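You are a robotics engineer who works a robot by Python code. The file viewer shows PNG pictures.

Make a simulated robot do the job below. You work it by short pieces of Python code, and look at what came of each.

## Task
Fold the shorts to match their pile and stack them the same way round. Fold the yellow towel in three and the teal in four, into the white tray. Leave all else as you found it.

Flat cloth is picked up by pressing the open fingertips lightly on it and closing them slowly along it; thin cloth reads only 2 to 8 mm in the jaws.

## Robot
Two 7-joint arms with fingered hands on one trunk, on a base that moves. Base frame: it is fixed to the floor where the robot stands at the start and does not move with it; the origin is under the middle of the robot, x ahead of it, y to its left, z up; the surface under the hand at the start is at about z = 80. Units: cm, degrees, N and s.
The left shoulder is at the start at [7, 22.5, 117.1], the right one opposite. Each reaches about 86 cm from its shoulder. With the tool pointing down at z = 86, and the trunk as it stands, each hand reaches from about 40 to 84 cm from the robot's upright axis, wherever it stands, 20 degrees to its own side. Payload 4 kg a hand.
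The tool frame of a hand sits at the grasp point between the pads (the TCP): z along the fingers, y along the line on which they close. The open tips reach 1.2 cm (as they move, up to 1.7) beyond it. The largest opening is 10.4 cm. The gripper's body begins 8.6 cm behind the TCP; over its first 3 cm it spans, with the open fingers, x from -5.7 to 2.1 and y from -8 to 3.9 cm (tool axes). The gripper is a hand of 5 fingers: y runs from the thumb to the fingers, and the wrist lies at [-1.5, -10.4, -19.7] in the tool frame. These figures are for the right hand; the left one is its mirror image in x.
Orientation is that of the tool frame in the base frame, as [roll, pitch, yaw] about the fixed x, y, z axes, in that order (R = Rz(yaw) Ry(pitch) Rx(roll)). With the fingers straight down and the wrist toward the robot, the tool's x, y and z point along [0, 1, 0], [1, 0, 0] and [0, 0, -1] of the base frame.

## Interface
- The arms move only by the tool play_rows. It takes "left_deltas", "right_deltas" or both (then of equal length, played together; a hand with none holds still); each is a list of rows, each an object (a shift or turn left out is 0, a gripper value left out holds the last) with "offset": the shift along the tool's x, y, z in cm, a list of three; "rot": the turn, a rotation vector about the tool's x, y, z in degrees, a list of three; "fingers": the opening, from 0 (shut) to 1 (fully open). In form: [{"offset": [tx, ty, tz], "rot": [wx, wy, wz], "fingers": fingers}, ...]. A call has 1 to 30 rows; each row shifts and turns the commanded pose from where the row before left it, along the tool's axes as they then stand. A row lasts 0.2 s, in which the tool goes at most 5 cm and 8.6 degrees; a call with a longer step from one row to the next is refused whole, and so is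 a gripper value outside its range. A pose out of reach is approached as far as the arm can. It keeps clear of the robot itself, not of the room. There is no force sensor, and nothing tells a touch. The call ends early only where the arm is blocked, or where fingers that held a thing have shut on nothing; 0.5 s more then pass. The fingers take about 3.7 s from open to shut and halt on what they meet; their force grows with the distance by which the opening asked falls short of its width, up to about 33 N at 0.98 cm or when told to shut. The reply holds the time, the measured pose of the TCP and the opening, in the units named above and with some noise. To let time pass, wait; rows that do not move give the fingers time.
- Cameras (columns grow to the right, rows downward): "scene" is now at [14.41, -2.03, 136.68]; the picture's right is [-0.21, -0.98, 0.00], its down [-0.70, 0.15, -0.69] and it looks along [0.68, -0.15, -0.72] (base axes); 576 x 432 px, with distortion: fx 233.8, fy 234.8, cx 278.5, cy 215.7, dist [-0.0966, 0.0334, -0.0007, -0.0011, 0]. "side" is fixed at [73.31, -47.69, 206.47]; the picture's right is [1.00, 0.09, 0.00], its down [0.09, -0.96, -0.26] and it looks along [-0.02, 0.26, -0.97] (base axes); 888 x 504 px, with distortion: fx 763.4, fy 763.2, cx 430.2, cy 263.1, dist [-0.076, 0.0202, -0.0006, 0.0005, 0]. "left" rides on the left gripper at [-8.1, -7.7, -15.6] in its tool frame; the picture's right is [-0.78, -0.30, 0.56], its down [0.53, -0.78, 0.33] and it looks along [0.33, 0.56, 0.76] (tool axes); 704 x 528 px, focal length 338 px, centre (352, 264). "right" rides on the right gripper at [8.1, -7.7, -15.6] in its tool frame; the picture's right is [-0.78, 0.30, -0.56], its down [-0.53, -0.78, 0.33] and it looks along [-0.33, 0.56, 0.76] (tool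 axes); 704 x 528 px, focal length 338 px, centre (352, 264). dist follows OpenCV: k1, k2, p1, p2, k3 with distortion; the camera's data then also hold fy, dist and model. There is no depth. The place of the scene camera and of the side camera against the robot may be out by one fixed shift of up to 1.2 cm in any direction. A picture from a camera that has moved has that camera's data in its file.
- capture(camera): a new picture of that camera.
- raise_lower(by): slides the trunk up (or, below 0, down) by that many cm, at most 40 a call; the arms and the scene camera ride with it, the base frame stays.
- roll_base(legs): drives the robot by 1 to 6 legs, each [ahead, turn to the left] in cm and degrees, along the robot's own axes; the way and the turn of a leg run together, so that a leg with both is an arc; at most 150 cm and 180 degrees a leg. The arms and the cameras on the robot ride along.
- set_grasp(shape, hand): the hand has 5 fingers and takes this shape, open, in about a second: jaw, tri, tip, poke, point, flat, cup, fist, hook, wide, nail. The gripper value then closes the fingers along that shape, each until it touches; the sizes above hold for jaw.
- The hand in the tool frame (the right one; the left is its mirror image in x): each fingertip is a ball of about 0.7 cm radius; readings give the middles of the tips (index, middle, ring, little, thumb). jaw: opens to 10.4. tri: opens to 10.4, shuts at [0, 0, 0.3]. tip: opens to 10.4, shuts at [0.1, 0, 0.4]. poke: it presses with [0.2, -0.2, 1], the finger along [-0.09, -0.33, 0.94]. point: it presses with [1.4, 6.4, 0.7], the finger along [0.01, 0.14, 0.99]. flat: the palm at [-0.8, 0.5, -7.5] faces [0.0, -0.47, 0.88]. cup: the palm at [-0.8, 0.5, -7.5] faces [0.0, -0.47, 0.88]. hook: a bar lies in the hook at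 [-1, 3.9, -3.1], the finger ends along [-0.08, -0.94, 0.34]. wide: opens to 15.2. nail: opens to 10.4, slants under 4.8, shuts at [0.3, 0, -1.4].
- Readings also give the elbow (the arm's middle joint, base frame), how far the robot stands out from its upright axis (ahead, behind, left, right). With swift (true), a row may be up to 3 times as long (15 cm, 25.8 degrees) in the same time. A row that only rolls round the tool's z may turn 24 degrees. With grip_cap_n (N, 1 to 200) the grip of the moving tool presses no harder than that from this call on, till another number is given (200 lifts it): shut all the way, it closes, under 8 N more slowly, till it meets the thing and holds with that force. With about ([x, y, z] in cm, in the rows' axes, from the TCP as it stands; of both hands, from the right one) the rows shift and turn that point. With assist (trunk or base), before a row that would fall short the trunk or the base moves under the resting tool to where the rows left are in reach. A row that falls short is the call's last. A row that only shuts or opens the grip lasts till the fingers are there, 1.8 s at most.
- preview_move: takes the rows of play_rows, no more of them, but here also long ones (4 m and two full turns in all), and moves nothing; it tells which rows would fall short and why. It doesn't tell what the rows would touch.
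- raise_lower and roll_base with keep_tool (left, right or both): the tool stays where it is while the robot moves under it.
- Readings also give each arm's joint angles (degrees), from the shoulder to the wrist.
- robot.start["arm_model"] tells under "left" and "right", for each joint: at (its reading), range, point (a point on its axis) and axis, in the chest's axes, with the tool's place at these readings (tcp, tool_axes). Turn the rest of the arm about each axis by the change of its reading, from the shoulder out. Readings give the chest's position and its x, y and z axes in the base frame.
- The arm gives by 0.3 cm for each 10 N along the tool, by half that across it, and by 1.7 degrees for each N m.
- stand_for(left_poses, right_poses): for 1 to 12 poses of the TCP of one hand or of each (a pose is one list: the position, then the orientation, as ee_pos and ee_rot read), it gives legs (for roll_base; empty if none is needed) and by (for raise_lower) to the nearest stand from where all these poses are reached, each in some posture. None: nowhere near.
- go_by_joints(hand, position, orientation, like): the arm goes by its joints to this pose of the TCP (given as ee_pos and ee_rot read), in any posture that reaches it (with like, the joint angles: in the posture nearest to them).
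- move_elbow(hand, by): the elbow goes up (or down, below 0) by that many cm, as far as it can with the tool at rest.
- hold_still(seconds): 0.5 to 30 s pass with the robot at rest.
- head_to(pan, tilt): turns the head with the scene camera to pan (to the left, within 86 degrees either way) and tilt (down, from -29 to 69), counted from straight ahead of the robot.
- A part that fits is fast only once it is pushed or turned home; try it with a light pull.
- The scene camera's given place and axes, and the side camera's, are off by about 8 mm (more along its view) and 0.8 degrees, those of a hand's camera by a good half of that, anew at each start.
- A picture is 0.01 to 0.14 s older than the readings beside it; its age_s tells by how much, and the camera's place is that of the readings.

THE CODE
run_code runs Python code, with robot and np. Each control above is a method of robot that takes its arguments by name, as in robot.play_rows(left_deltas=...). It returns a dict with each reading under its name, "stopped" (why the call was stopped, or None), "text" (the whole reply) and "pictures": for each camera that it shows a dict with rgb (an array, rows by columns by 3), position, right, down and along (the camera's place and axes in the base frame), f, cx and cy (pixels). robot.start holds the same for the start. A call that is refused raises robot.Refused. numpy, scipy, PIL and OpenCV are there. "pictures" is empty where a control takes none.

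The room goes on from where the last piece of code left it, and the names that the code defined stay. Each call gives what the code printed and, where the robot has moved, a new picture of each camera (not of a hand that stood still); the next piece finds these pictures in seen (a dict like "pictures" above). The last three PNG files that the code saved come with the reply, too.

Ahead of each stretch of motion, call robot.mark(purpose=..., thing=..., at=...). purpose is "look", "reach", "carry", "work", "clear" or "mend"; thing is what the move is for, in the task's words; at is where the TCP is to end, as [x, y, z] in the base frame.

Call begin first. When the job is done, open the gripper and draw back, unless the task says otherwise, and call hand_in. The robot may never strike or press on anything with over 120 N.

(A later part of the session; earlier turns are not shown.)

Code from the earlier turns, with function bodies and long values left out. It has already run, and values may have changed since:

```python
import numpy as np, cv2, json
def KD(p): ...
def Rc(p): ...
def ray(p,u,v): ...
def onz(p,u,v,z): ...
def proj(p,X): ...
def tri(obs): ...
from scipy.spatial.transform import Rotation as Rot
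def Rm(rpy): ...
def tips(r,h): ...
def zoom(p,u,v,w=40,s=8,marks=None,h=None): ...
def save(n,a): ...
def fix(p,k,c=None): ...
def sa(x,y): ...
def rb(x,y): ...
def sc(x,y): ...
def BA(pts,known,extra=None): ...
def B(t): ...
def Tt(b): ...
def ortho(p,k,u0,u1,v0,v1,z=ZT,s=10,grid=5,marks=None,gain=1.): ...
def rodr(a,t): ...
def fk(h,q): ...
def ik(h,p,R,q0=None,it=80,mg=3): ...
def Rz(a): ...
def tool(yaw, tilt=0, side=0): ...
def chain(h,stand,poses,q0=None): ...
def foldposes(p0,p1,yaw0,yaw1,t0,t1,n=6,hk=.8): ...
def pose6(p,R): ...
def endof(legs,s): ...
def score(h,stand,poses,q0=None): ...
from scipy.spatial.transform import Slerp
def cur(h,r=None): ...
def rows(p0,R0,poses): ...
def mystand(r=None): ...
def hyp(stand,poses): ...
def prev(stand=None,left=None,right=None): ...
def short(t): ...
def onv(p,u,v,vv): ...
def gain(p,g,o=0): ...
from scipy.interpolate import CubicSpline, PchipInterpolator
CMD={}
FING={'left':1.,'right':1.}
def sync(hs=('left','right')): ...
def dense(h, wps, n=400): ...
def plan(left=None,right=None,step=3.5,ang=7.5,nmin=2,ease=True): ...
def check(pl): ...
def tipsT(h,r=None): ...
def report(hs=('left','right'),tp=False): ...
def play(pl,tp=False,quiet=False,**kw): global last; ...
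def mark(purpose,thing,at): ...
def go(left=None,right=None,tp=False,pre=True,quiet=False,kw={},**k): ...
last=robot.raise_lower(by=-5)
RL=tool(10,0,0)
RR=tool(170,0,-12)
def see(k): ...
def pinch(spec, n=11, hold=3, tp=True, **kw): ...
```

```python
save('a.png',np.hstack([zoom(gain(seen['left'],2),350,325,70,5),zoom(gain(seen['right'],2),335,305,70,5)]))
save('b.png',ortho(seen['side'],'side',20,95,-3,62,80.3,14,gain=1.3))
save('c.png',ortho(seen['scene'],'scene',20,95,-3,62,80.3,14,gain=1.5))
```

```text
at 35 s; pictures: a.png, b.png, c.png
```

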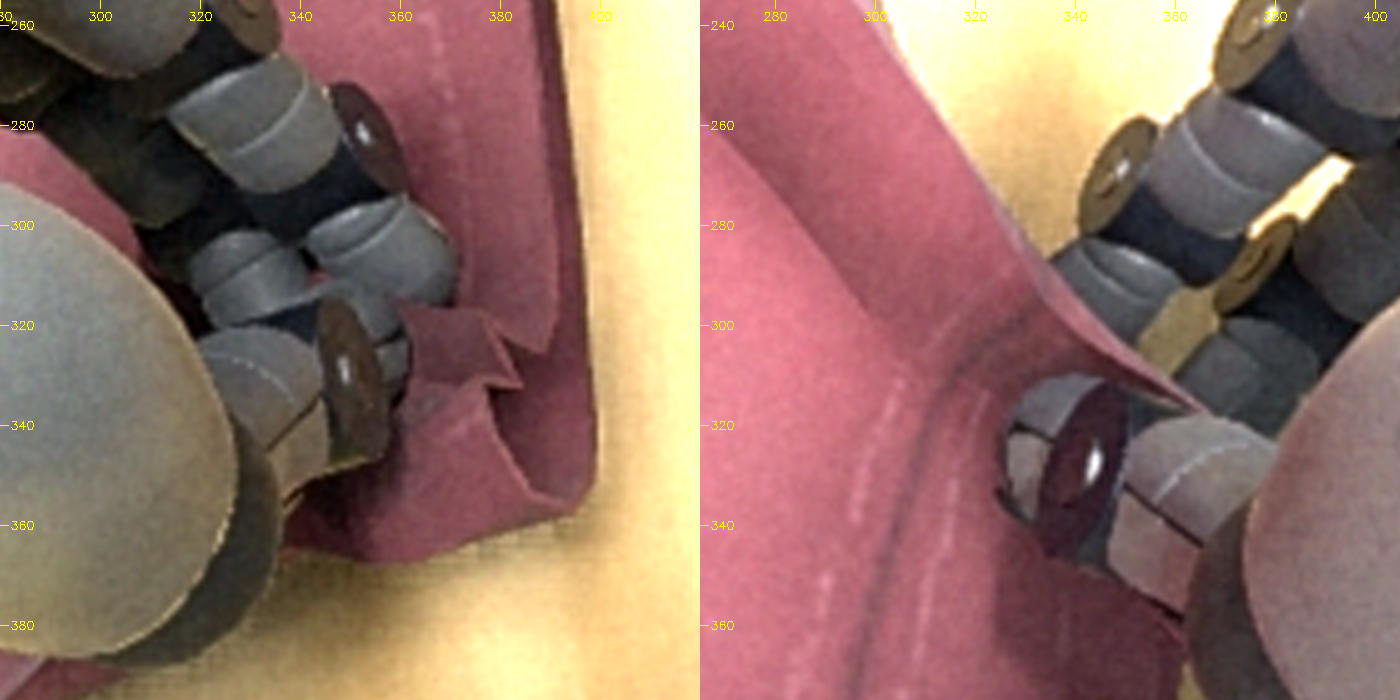

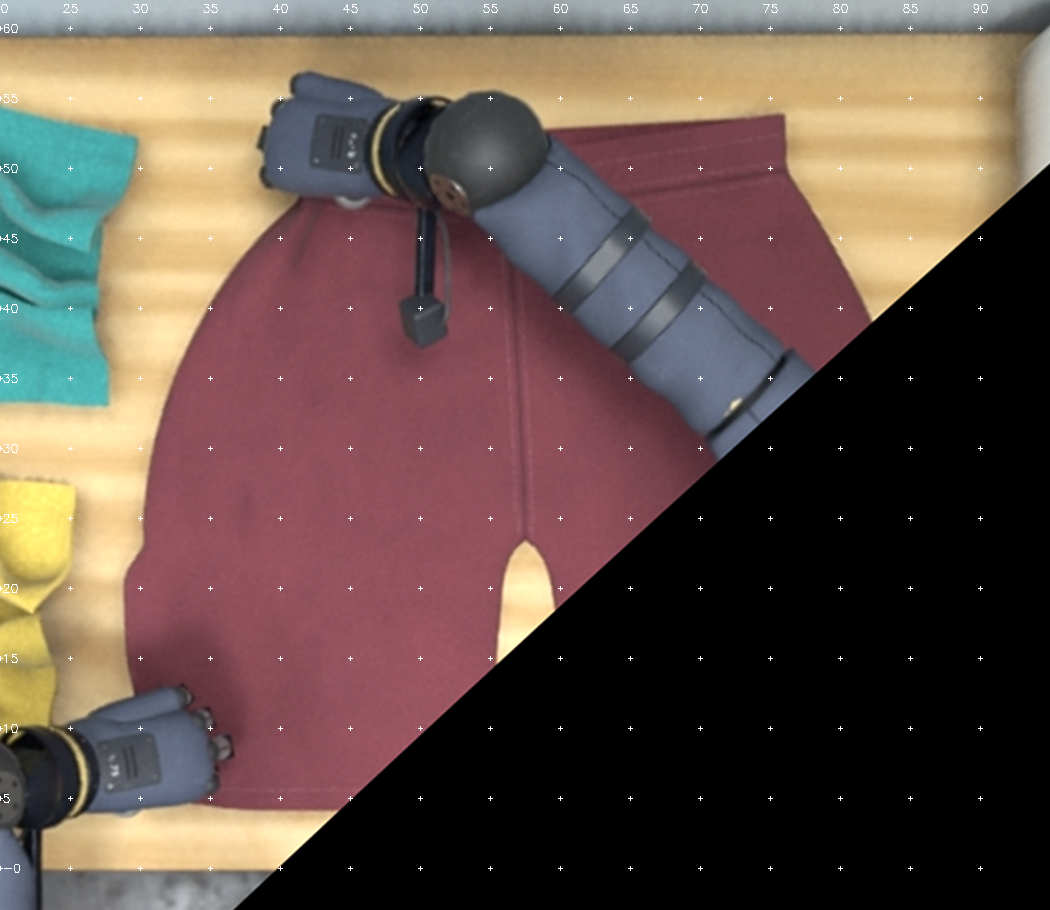

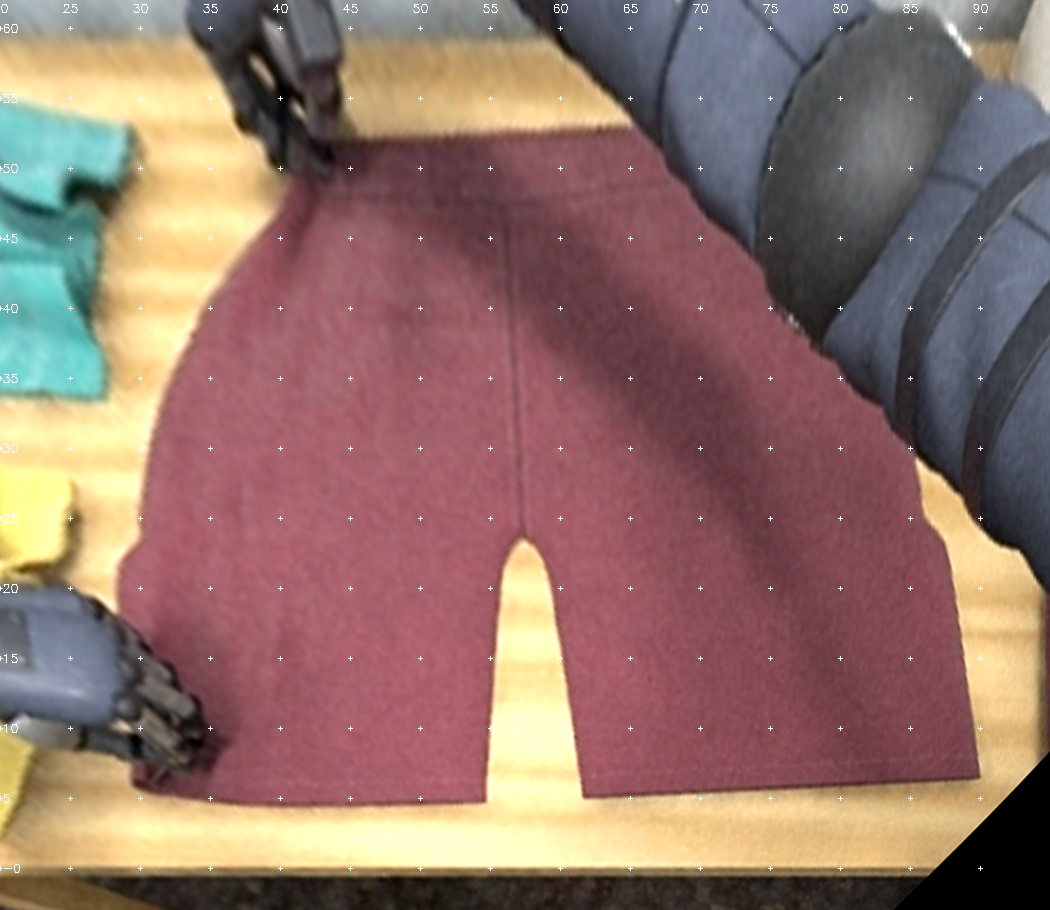

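```python
Lw=[([33.5,7.2,86],tool(10,-2,0)),([39,7.4,94.5],tool(9,-5,0)),([48,7.8,101],tool(7,-8,0)),([59,8.3,103],tool(5,-12,0))]
Rw=[([43.4,49,84],tool(170,2,-12)),([46,49.1,88.8],tool(172,5,-13)),([50.8,49.3,92.6],tool(174,8,-14)),([57,49.5,93.8],tool(176,12,-15))]
Le=[([70,8.8,99],tool(3,-16,0)),([80,9.3,90],tool(2,-22,0)),([86.5,9.6,83.2],tool(2,-25,0))]
Re=[([63,49.7,91.5],tool(178,18,-15)),([68,49.9,86.8],tool(180,24,-15)),([71.5,50.1,83.2],tool(181,28,-15))]
for hd in(100,106,112):
    st_=(*mystand()[:2],hd,112)
    print(hd,short(prev(st_,left=Lw[-1:]+Le,right=Rw[-1:]+Re)))
mark('work','shorts',[59,8.3,103])
go(left=Lw,right=Rw,step=2.8)
```

```text
100 every row is in reach
106 every row is in reach
112 left hand would fall short: row 4 (row 4: the arm would meet the robot's body; short by 2.9 cm and 1.0 degrees; no clear posture reaches the last pose
left at [ 59.02   8.4  102.93] err [ 0.02  0.1  -0.07] rot err [-0.1 -0.2  0.2] open 0.22 elbow [ 31.  -9. 112.]
right at [57.   49.5  93.64] err [ 0.   -0.   -0.16] rot err [-0.  -0.3 -0.1] open 0.19 elbow [92. 25. 99.]
at 39 s; pictures: scene, right, left, side
```

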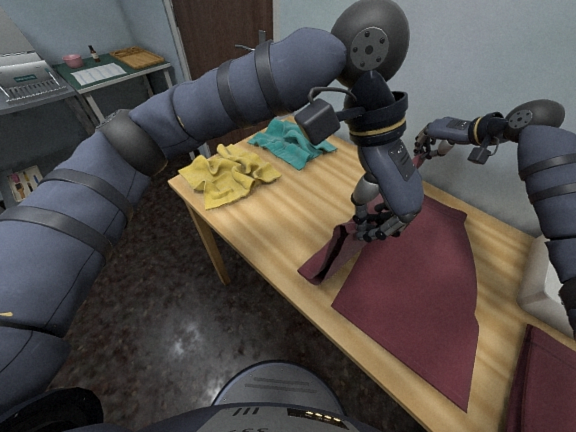

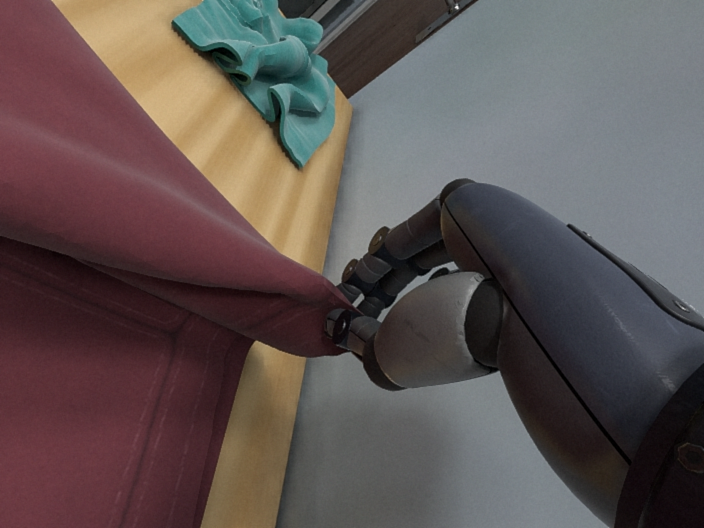

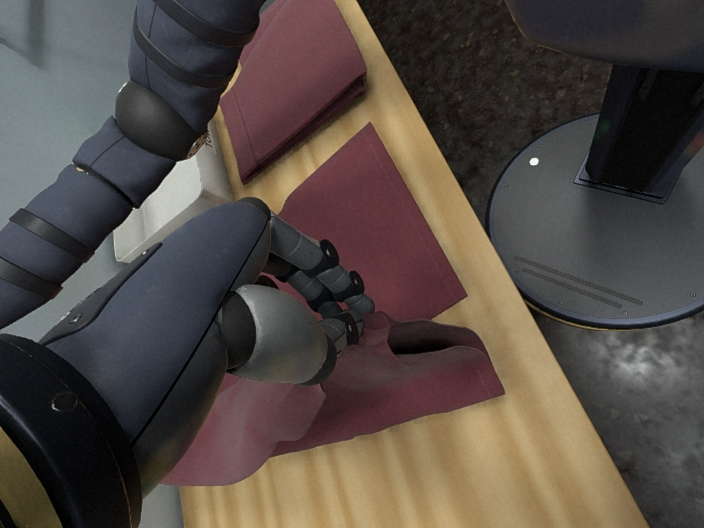

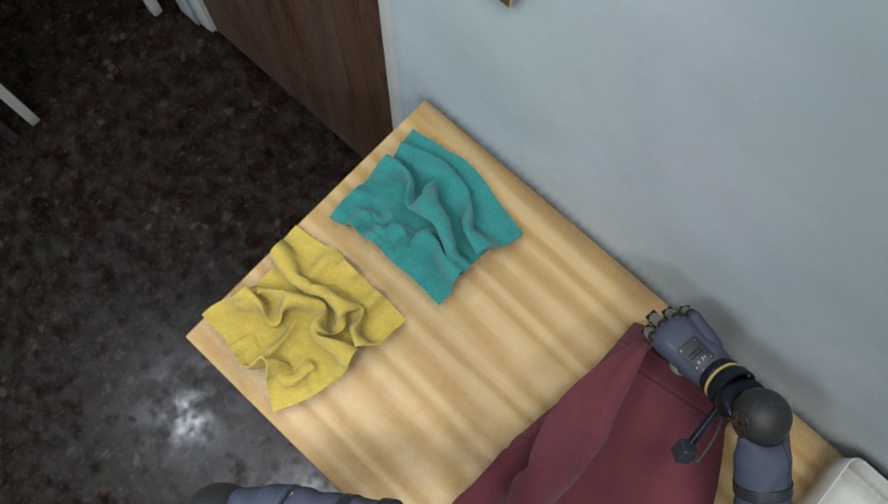

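```python
mark('work','shorts',[59,8.3,103])
last=robot.roll_base(legs=[[0,float(102-mystand()[2])]],keep_tool='both');print(last['stopped'],np.round(mystand(),1));report();sync()
print(check(plan(Le,Re)))
```

```text
None [ 74.1 -25.  101.4 111.9]
left at [ 59.31   8.54 102.91] err [ 0.31  0.24 -0.09] rot err [-0.2 -0.1 -0.7] open 0.22 elbow [ 27.   0. 111.]
right at [57.73 49.69 93.61] err [ 0.73  0.19 -0.19] rot err [ 0.2 -0.  -0.8] open 0.12 elbow [ 86.  18. 106.]
every row is in reach
at 45 s; pictures: scene, right, left, side
```

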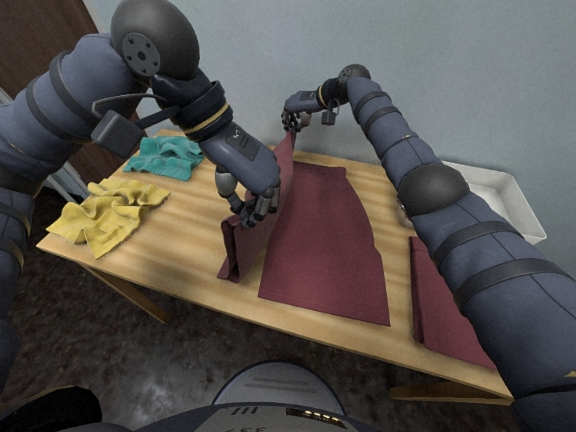

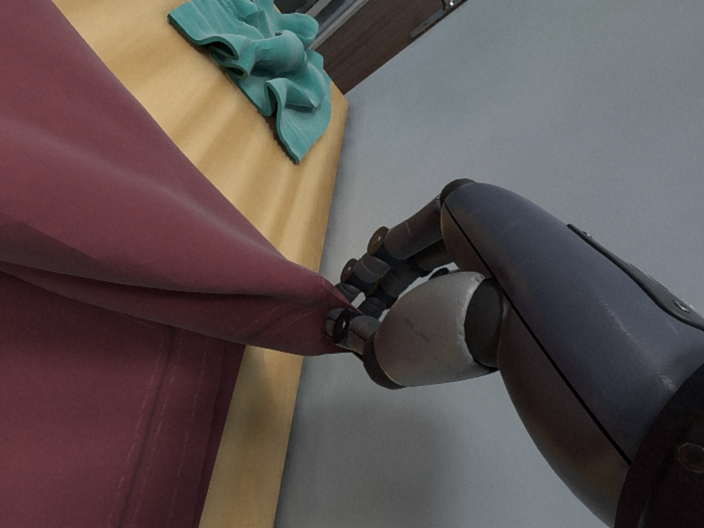

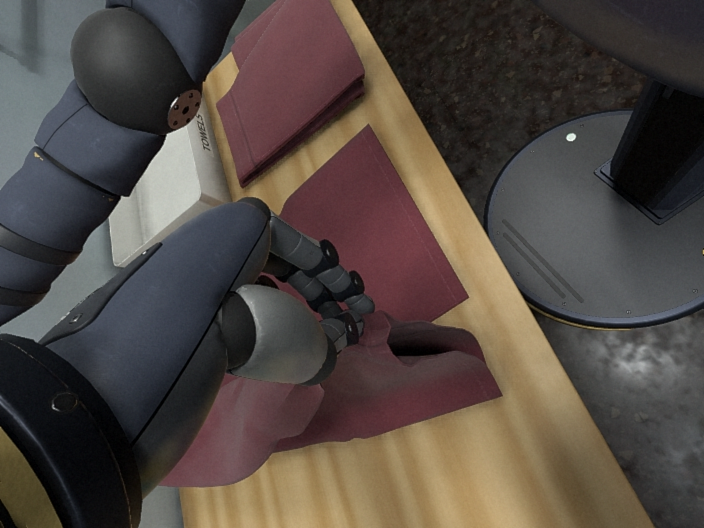

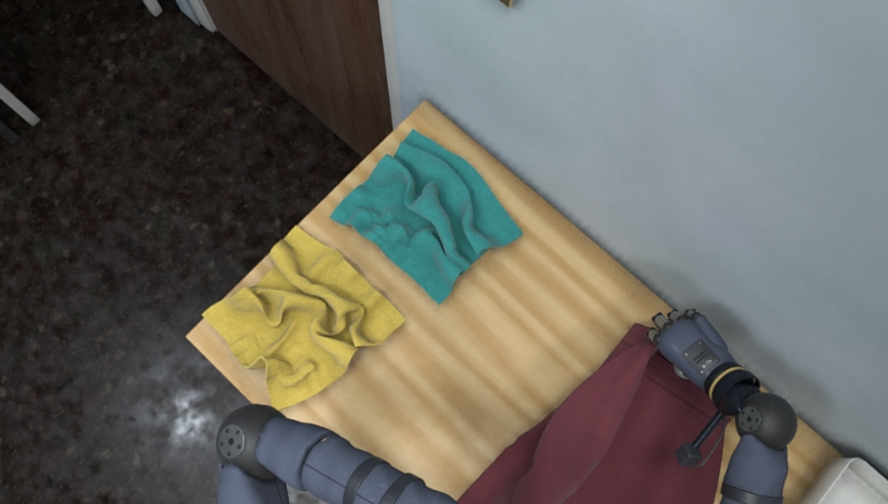

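```python
mark('work','shorts',[84,9.5,85.5])
go(left=[([70,8.8,99],tool(3,-16,0)),([79,9.2,91],tool(2,-22,0)),([84,9.5,85.5],tool(2,-24,0))],
   right=[([63,49.7,91.5],tool(178,18,-15)),([67.6,49.9,87.5],tool(180,24,-15)),([70.5,50.1,84.6],tool(181,27,-15))],step=2.8)
def views(u0,u1,v0=-3,v1=62,z=80.4,s=12,g=1.5):
    save('a.png',np.hstack([ortho(see('scene'),'scene',u0,u1,v0,v1,z,s,gain=g),ortho(see('side'),'side',u0,u1,v0,v1,z,s,gain=g*.87)]))
views(42,98)
```

```text
left at [84.06  9.57 85.49] err [ 0.06  0.07 -0.01] rot err [0.1 0.1 0.3] open 0.22 elbow [ 51.  10. 107.]
right at [70.5  50.14 84.56] err [ 0.    0.04 -0.04] rot err [-0.1  0.  -0. ] open 0.12 elbow [95. 16. 98.]
at 48 s; pictures: scene, right, left, side, a.png
```

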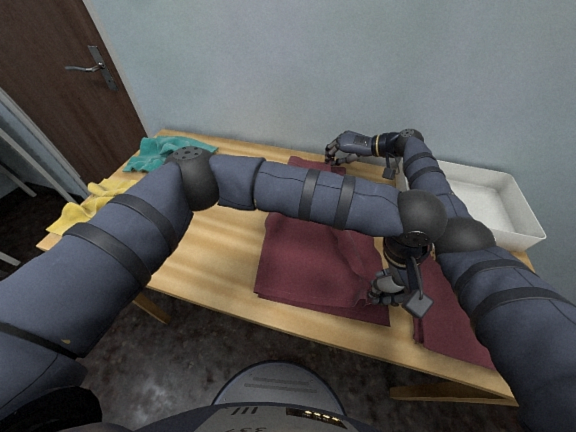

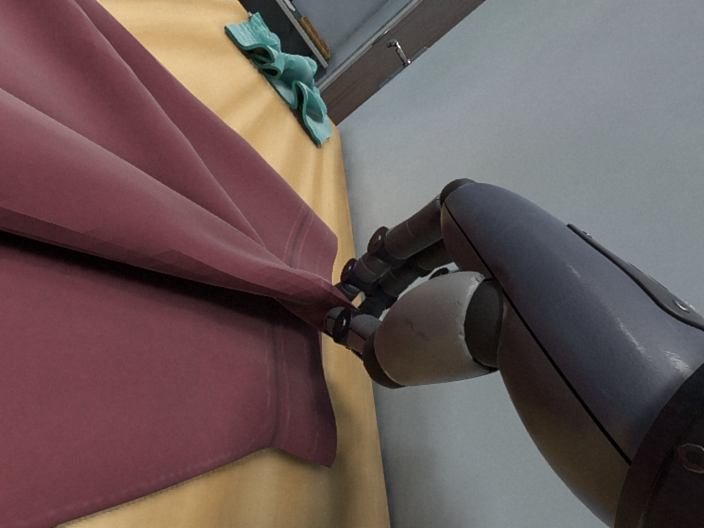

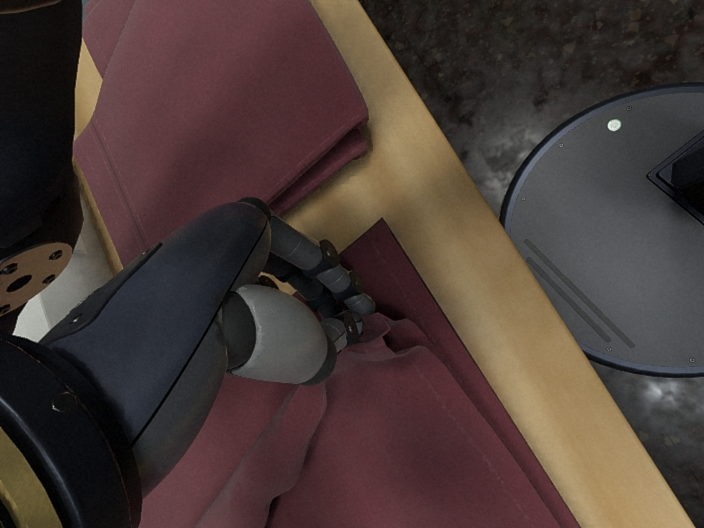

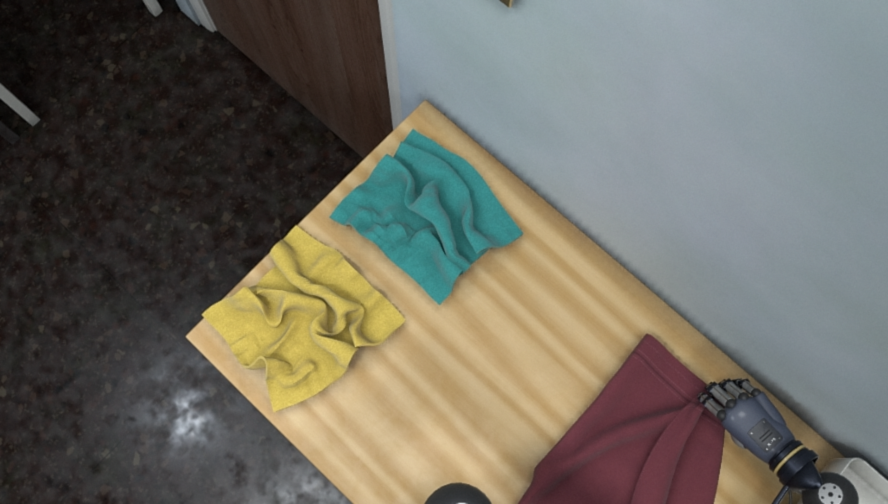

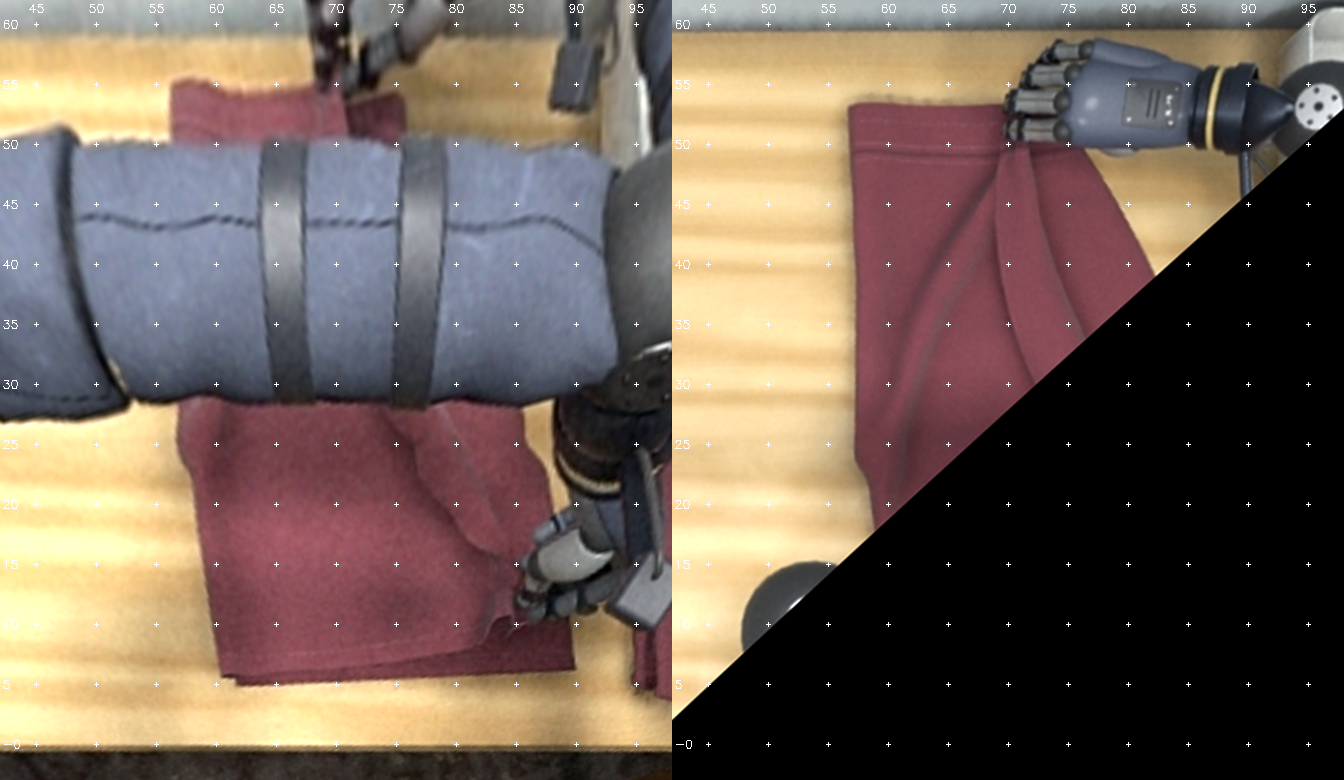

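```python
mark('work','shorts',[85.7,8.7,82.4])
go(left=[([85.8,8.7,82.4],tool(2,-27,0))],right=[([71.2,50.3,83.0],tool(181,33,-12))],step=1.2)
mark('clear','shorts',[89,9,87])
go(left=[([86.3,8.7,82.9],tool(2,-22,0),.28),([89.5,8.7,82.8],tool(4,-8,0),.4)],right=[([72,50.3,83.7],tool(181,26,-12),.28),([76.5,50.2,83.6],tool(178,10,-12),.4)],step=1.5)
views(42,98)
```

```text
STOP stopped in row 5 (left hand): the arm was blocked (arm near the other arm); the commanded pose is now the measured one time: 49.8
left_ee_pos: [103.43, -75.62, 83.77]
left_ee_rot: [-154.2, -0.1, 54.8]
left_opening: 0.22
left_shape: jaw
left_fingertips: [[-0.77, 0.77, 0.45], [1.13, 0.88, 0.42], [2.8, 0.36, 0.08], [4.26, 0.5, -1.14], [0.12, 0.09, -0.06]]
left_joint angles: [80.1, -12.0, -92.4, 91.6, 79.4, -78.8, 4.6]
left_elbow: [78.5, -55.7, 106.4]
right_ee_pos: [117.15, -34.41, 83.63]
right_ee_rot: [148.7, 11.5, -133.2]
right_opening: 0.12
right_shape: jaw
right_fingertips: [[0.75, 1.41, 0.5], [-1.09, 0.95, 0.41
left at [85.04  9.11 83.77] err [-0.76  0.41  1.37] rot err [ 0.1 -1.2  0.2] open 0.22 elbow [ 53.  10. 106.]
right at [70.94 50.19 83.63] err [-0.26 -0.11  0.63] rot err [ 1.2 -2.4 -0.7] open 0.12 elbow [ 94.  17. 100.]
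left at [89.45  8.68 82.84] err [-0.05 -0.02  0.04] rot err [-0.1 -0.2 -0.2] open 4.13 elbow [ 51.   9. 102.]
right at [76.59 50.22 83.55] err [ 0.09  0.02 -0.05] rot err [-0.  -0.  -0.1] open 4.13 elbow [ 97.  17. 100.]
at 53 s; pictures: scene, right, left, side, a.png
```

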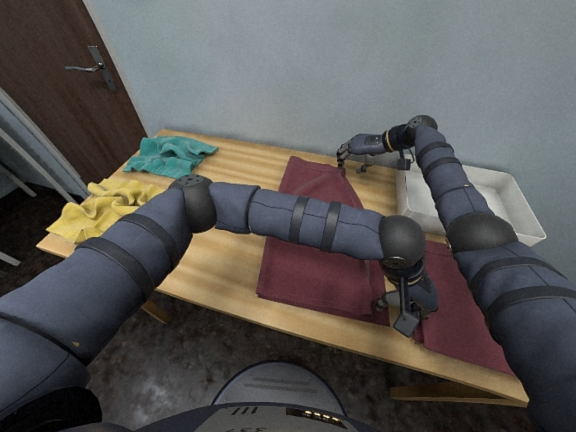

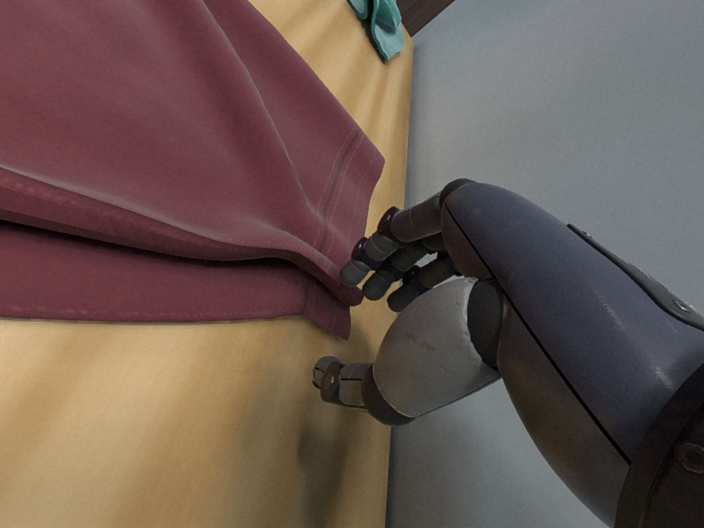

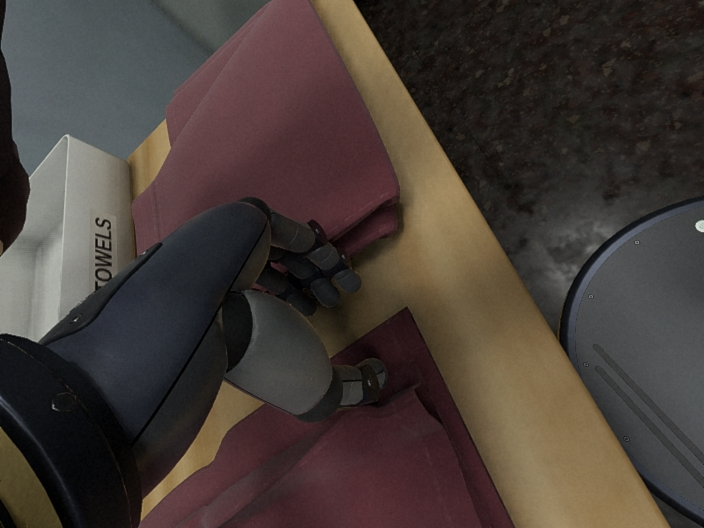

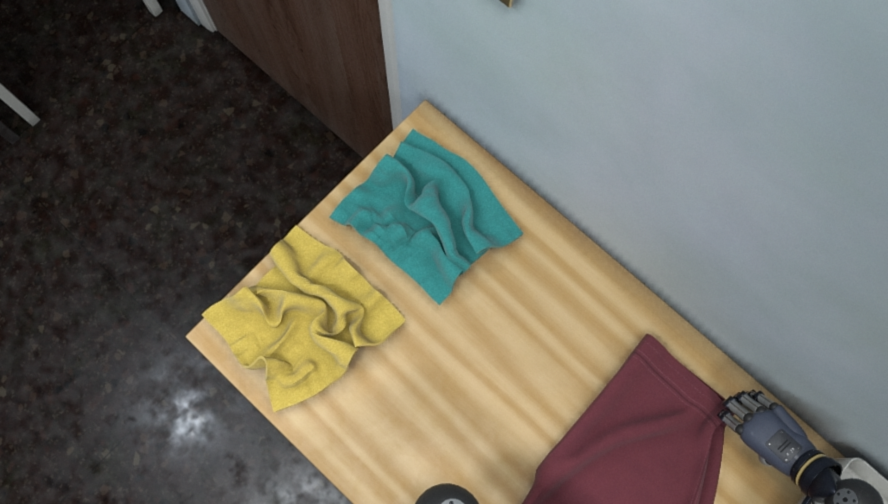

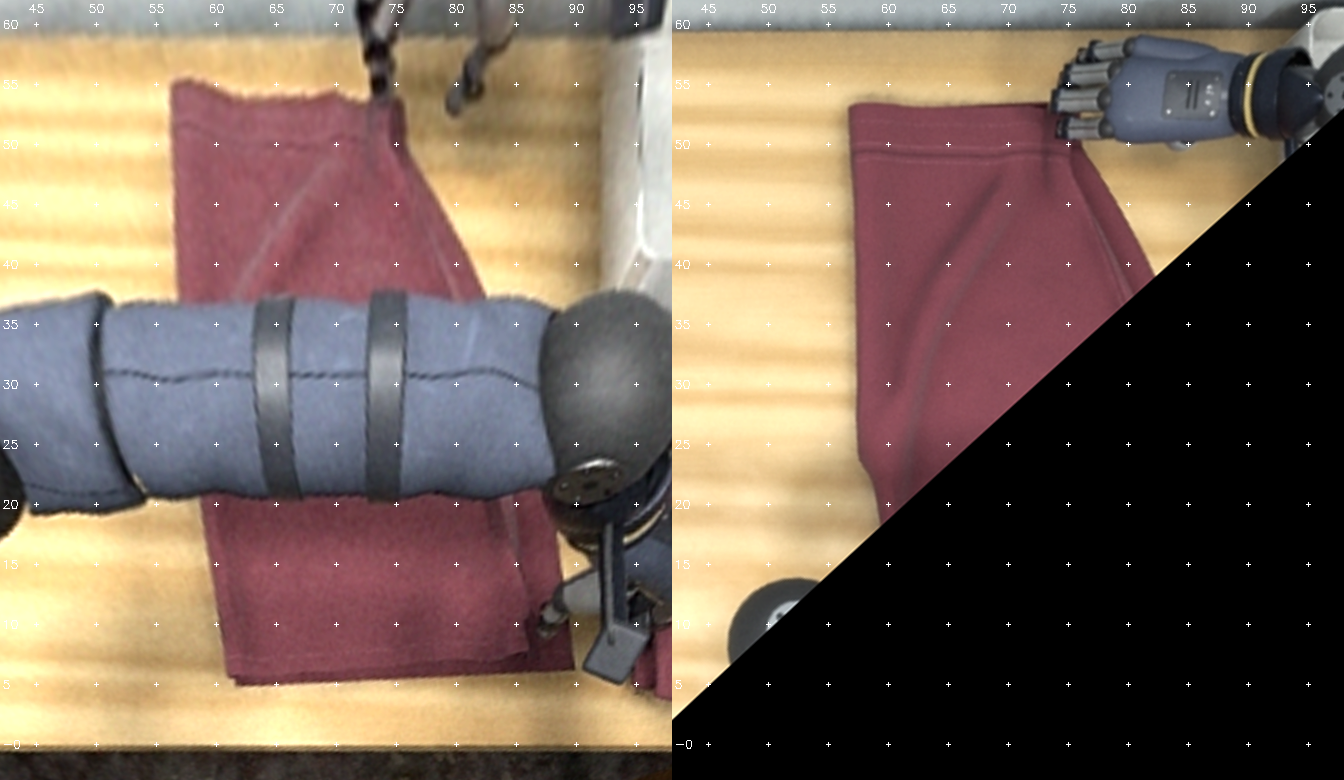

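```python
mark('reach','shorts',[58.5,26.5,87])
go(left=[([86,11,88],tool(5,-4,0),.45),([70,21,90],tool(5,0,0),.5),([58.5,26.5,87],tool(5,0,0),.5)],
   right=[([79,48.5,87.5],tool(178,6,-8),.45),([83,37,89.5],tool(177,2,-4),.52),([84.5,26.5,87],tool(176,0,0),.58)])
views(46,98,s=14)
```

```text
left at [58.45 26.51 86.99] err [-0.05  0.01 -0.01] rot err [-0.3 -0.1 -0.1] open 5.09 elbow [ 30.   2. 103.]
right at [84.5  26.52 87.04] err [0.   0.02 0.04] rot err [ 0.1  0.3 -0.1] open 5.88 elbow [114.   6.  94.]
at 56 s; pictures: scene, right, left, side, a.png
```

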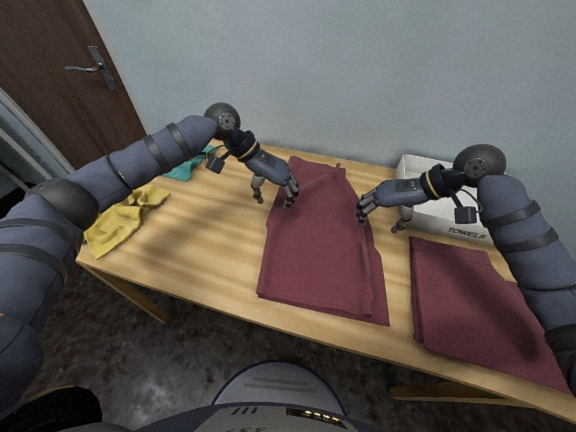

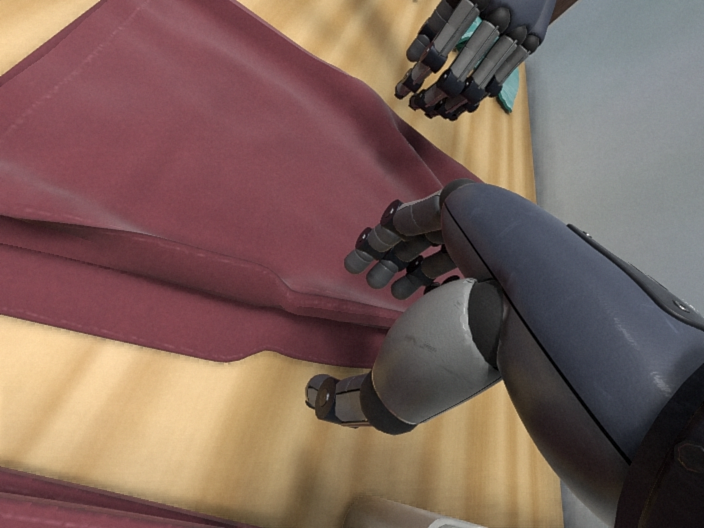

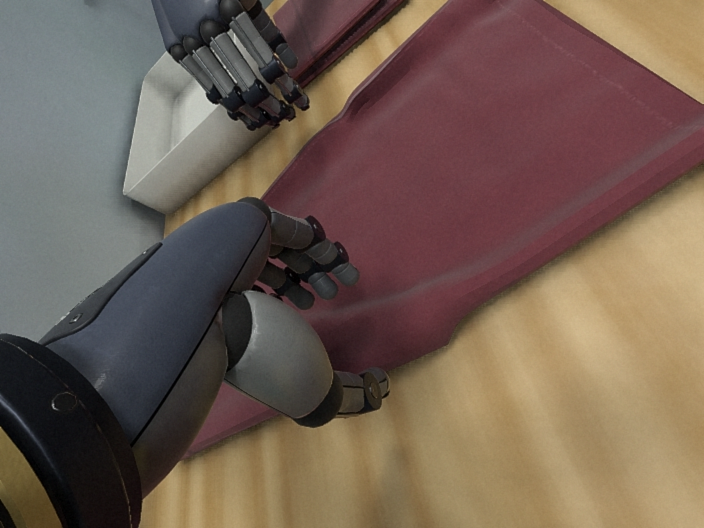

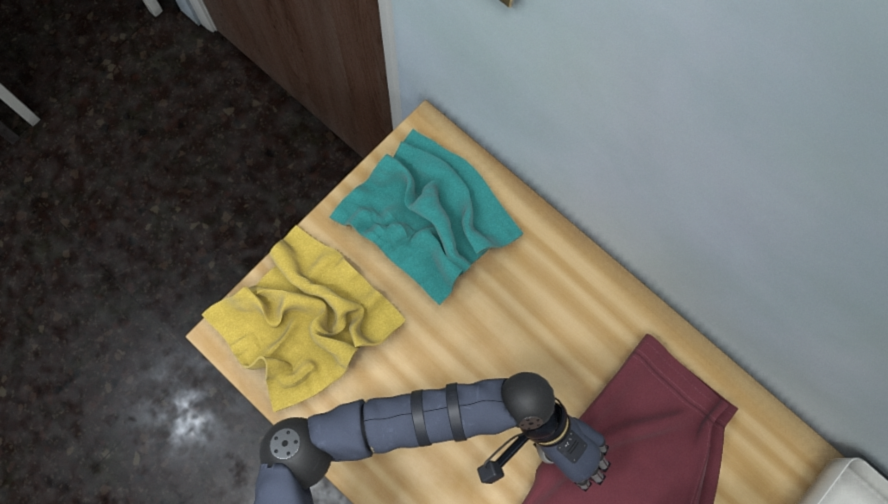

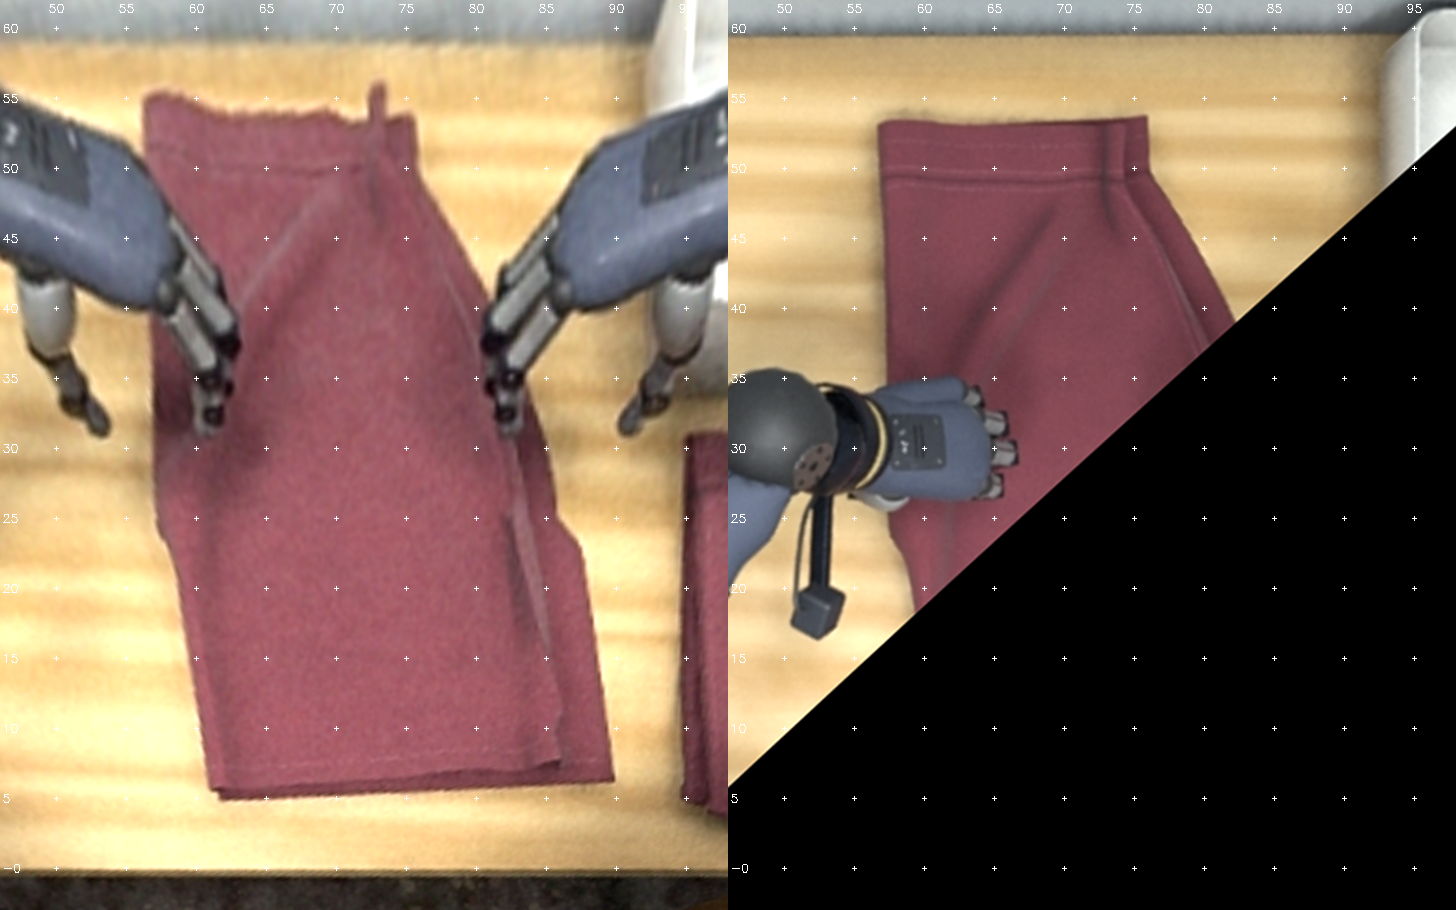

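```python
R5=see('right');L5=see('left');S5=see('scene');D5=see('side')
save('a.png',zoom(gain(R5,2),200,280,200,4,h=120))
save('b.png',zoom(gain(L5,2),360,130,130,5))
save('c.png',np.hstack([zoom(gain(S5,2),345,240,60,6,h=90),zoom(gain(D5,2),700,430,60,6,h=90)]))
F=lambda p,k:fix(p,k)
def T3(*o):
    X_,e=tri([(fix(p,k),u,v) for p,k,u,v in o]);return Tt(X_).round(2),e
print(T3((S5,'scene',338.5,163),(D5,'side',725,400)))
```

```text
(array([72.94, 52.63, 82.81]), [0.04, 0.04])
at 56 s; pictures: a.png, b.png, c.png
```

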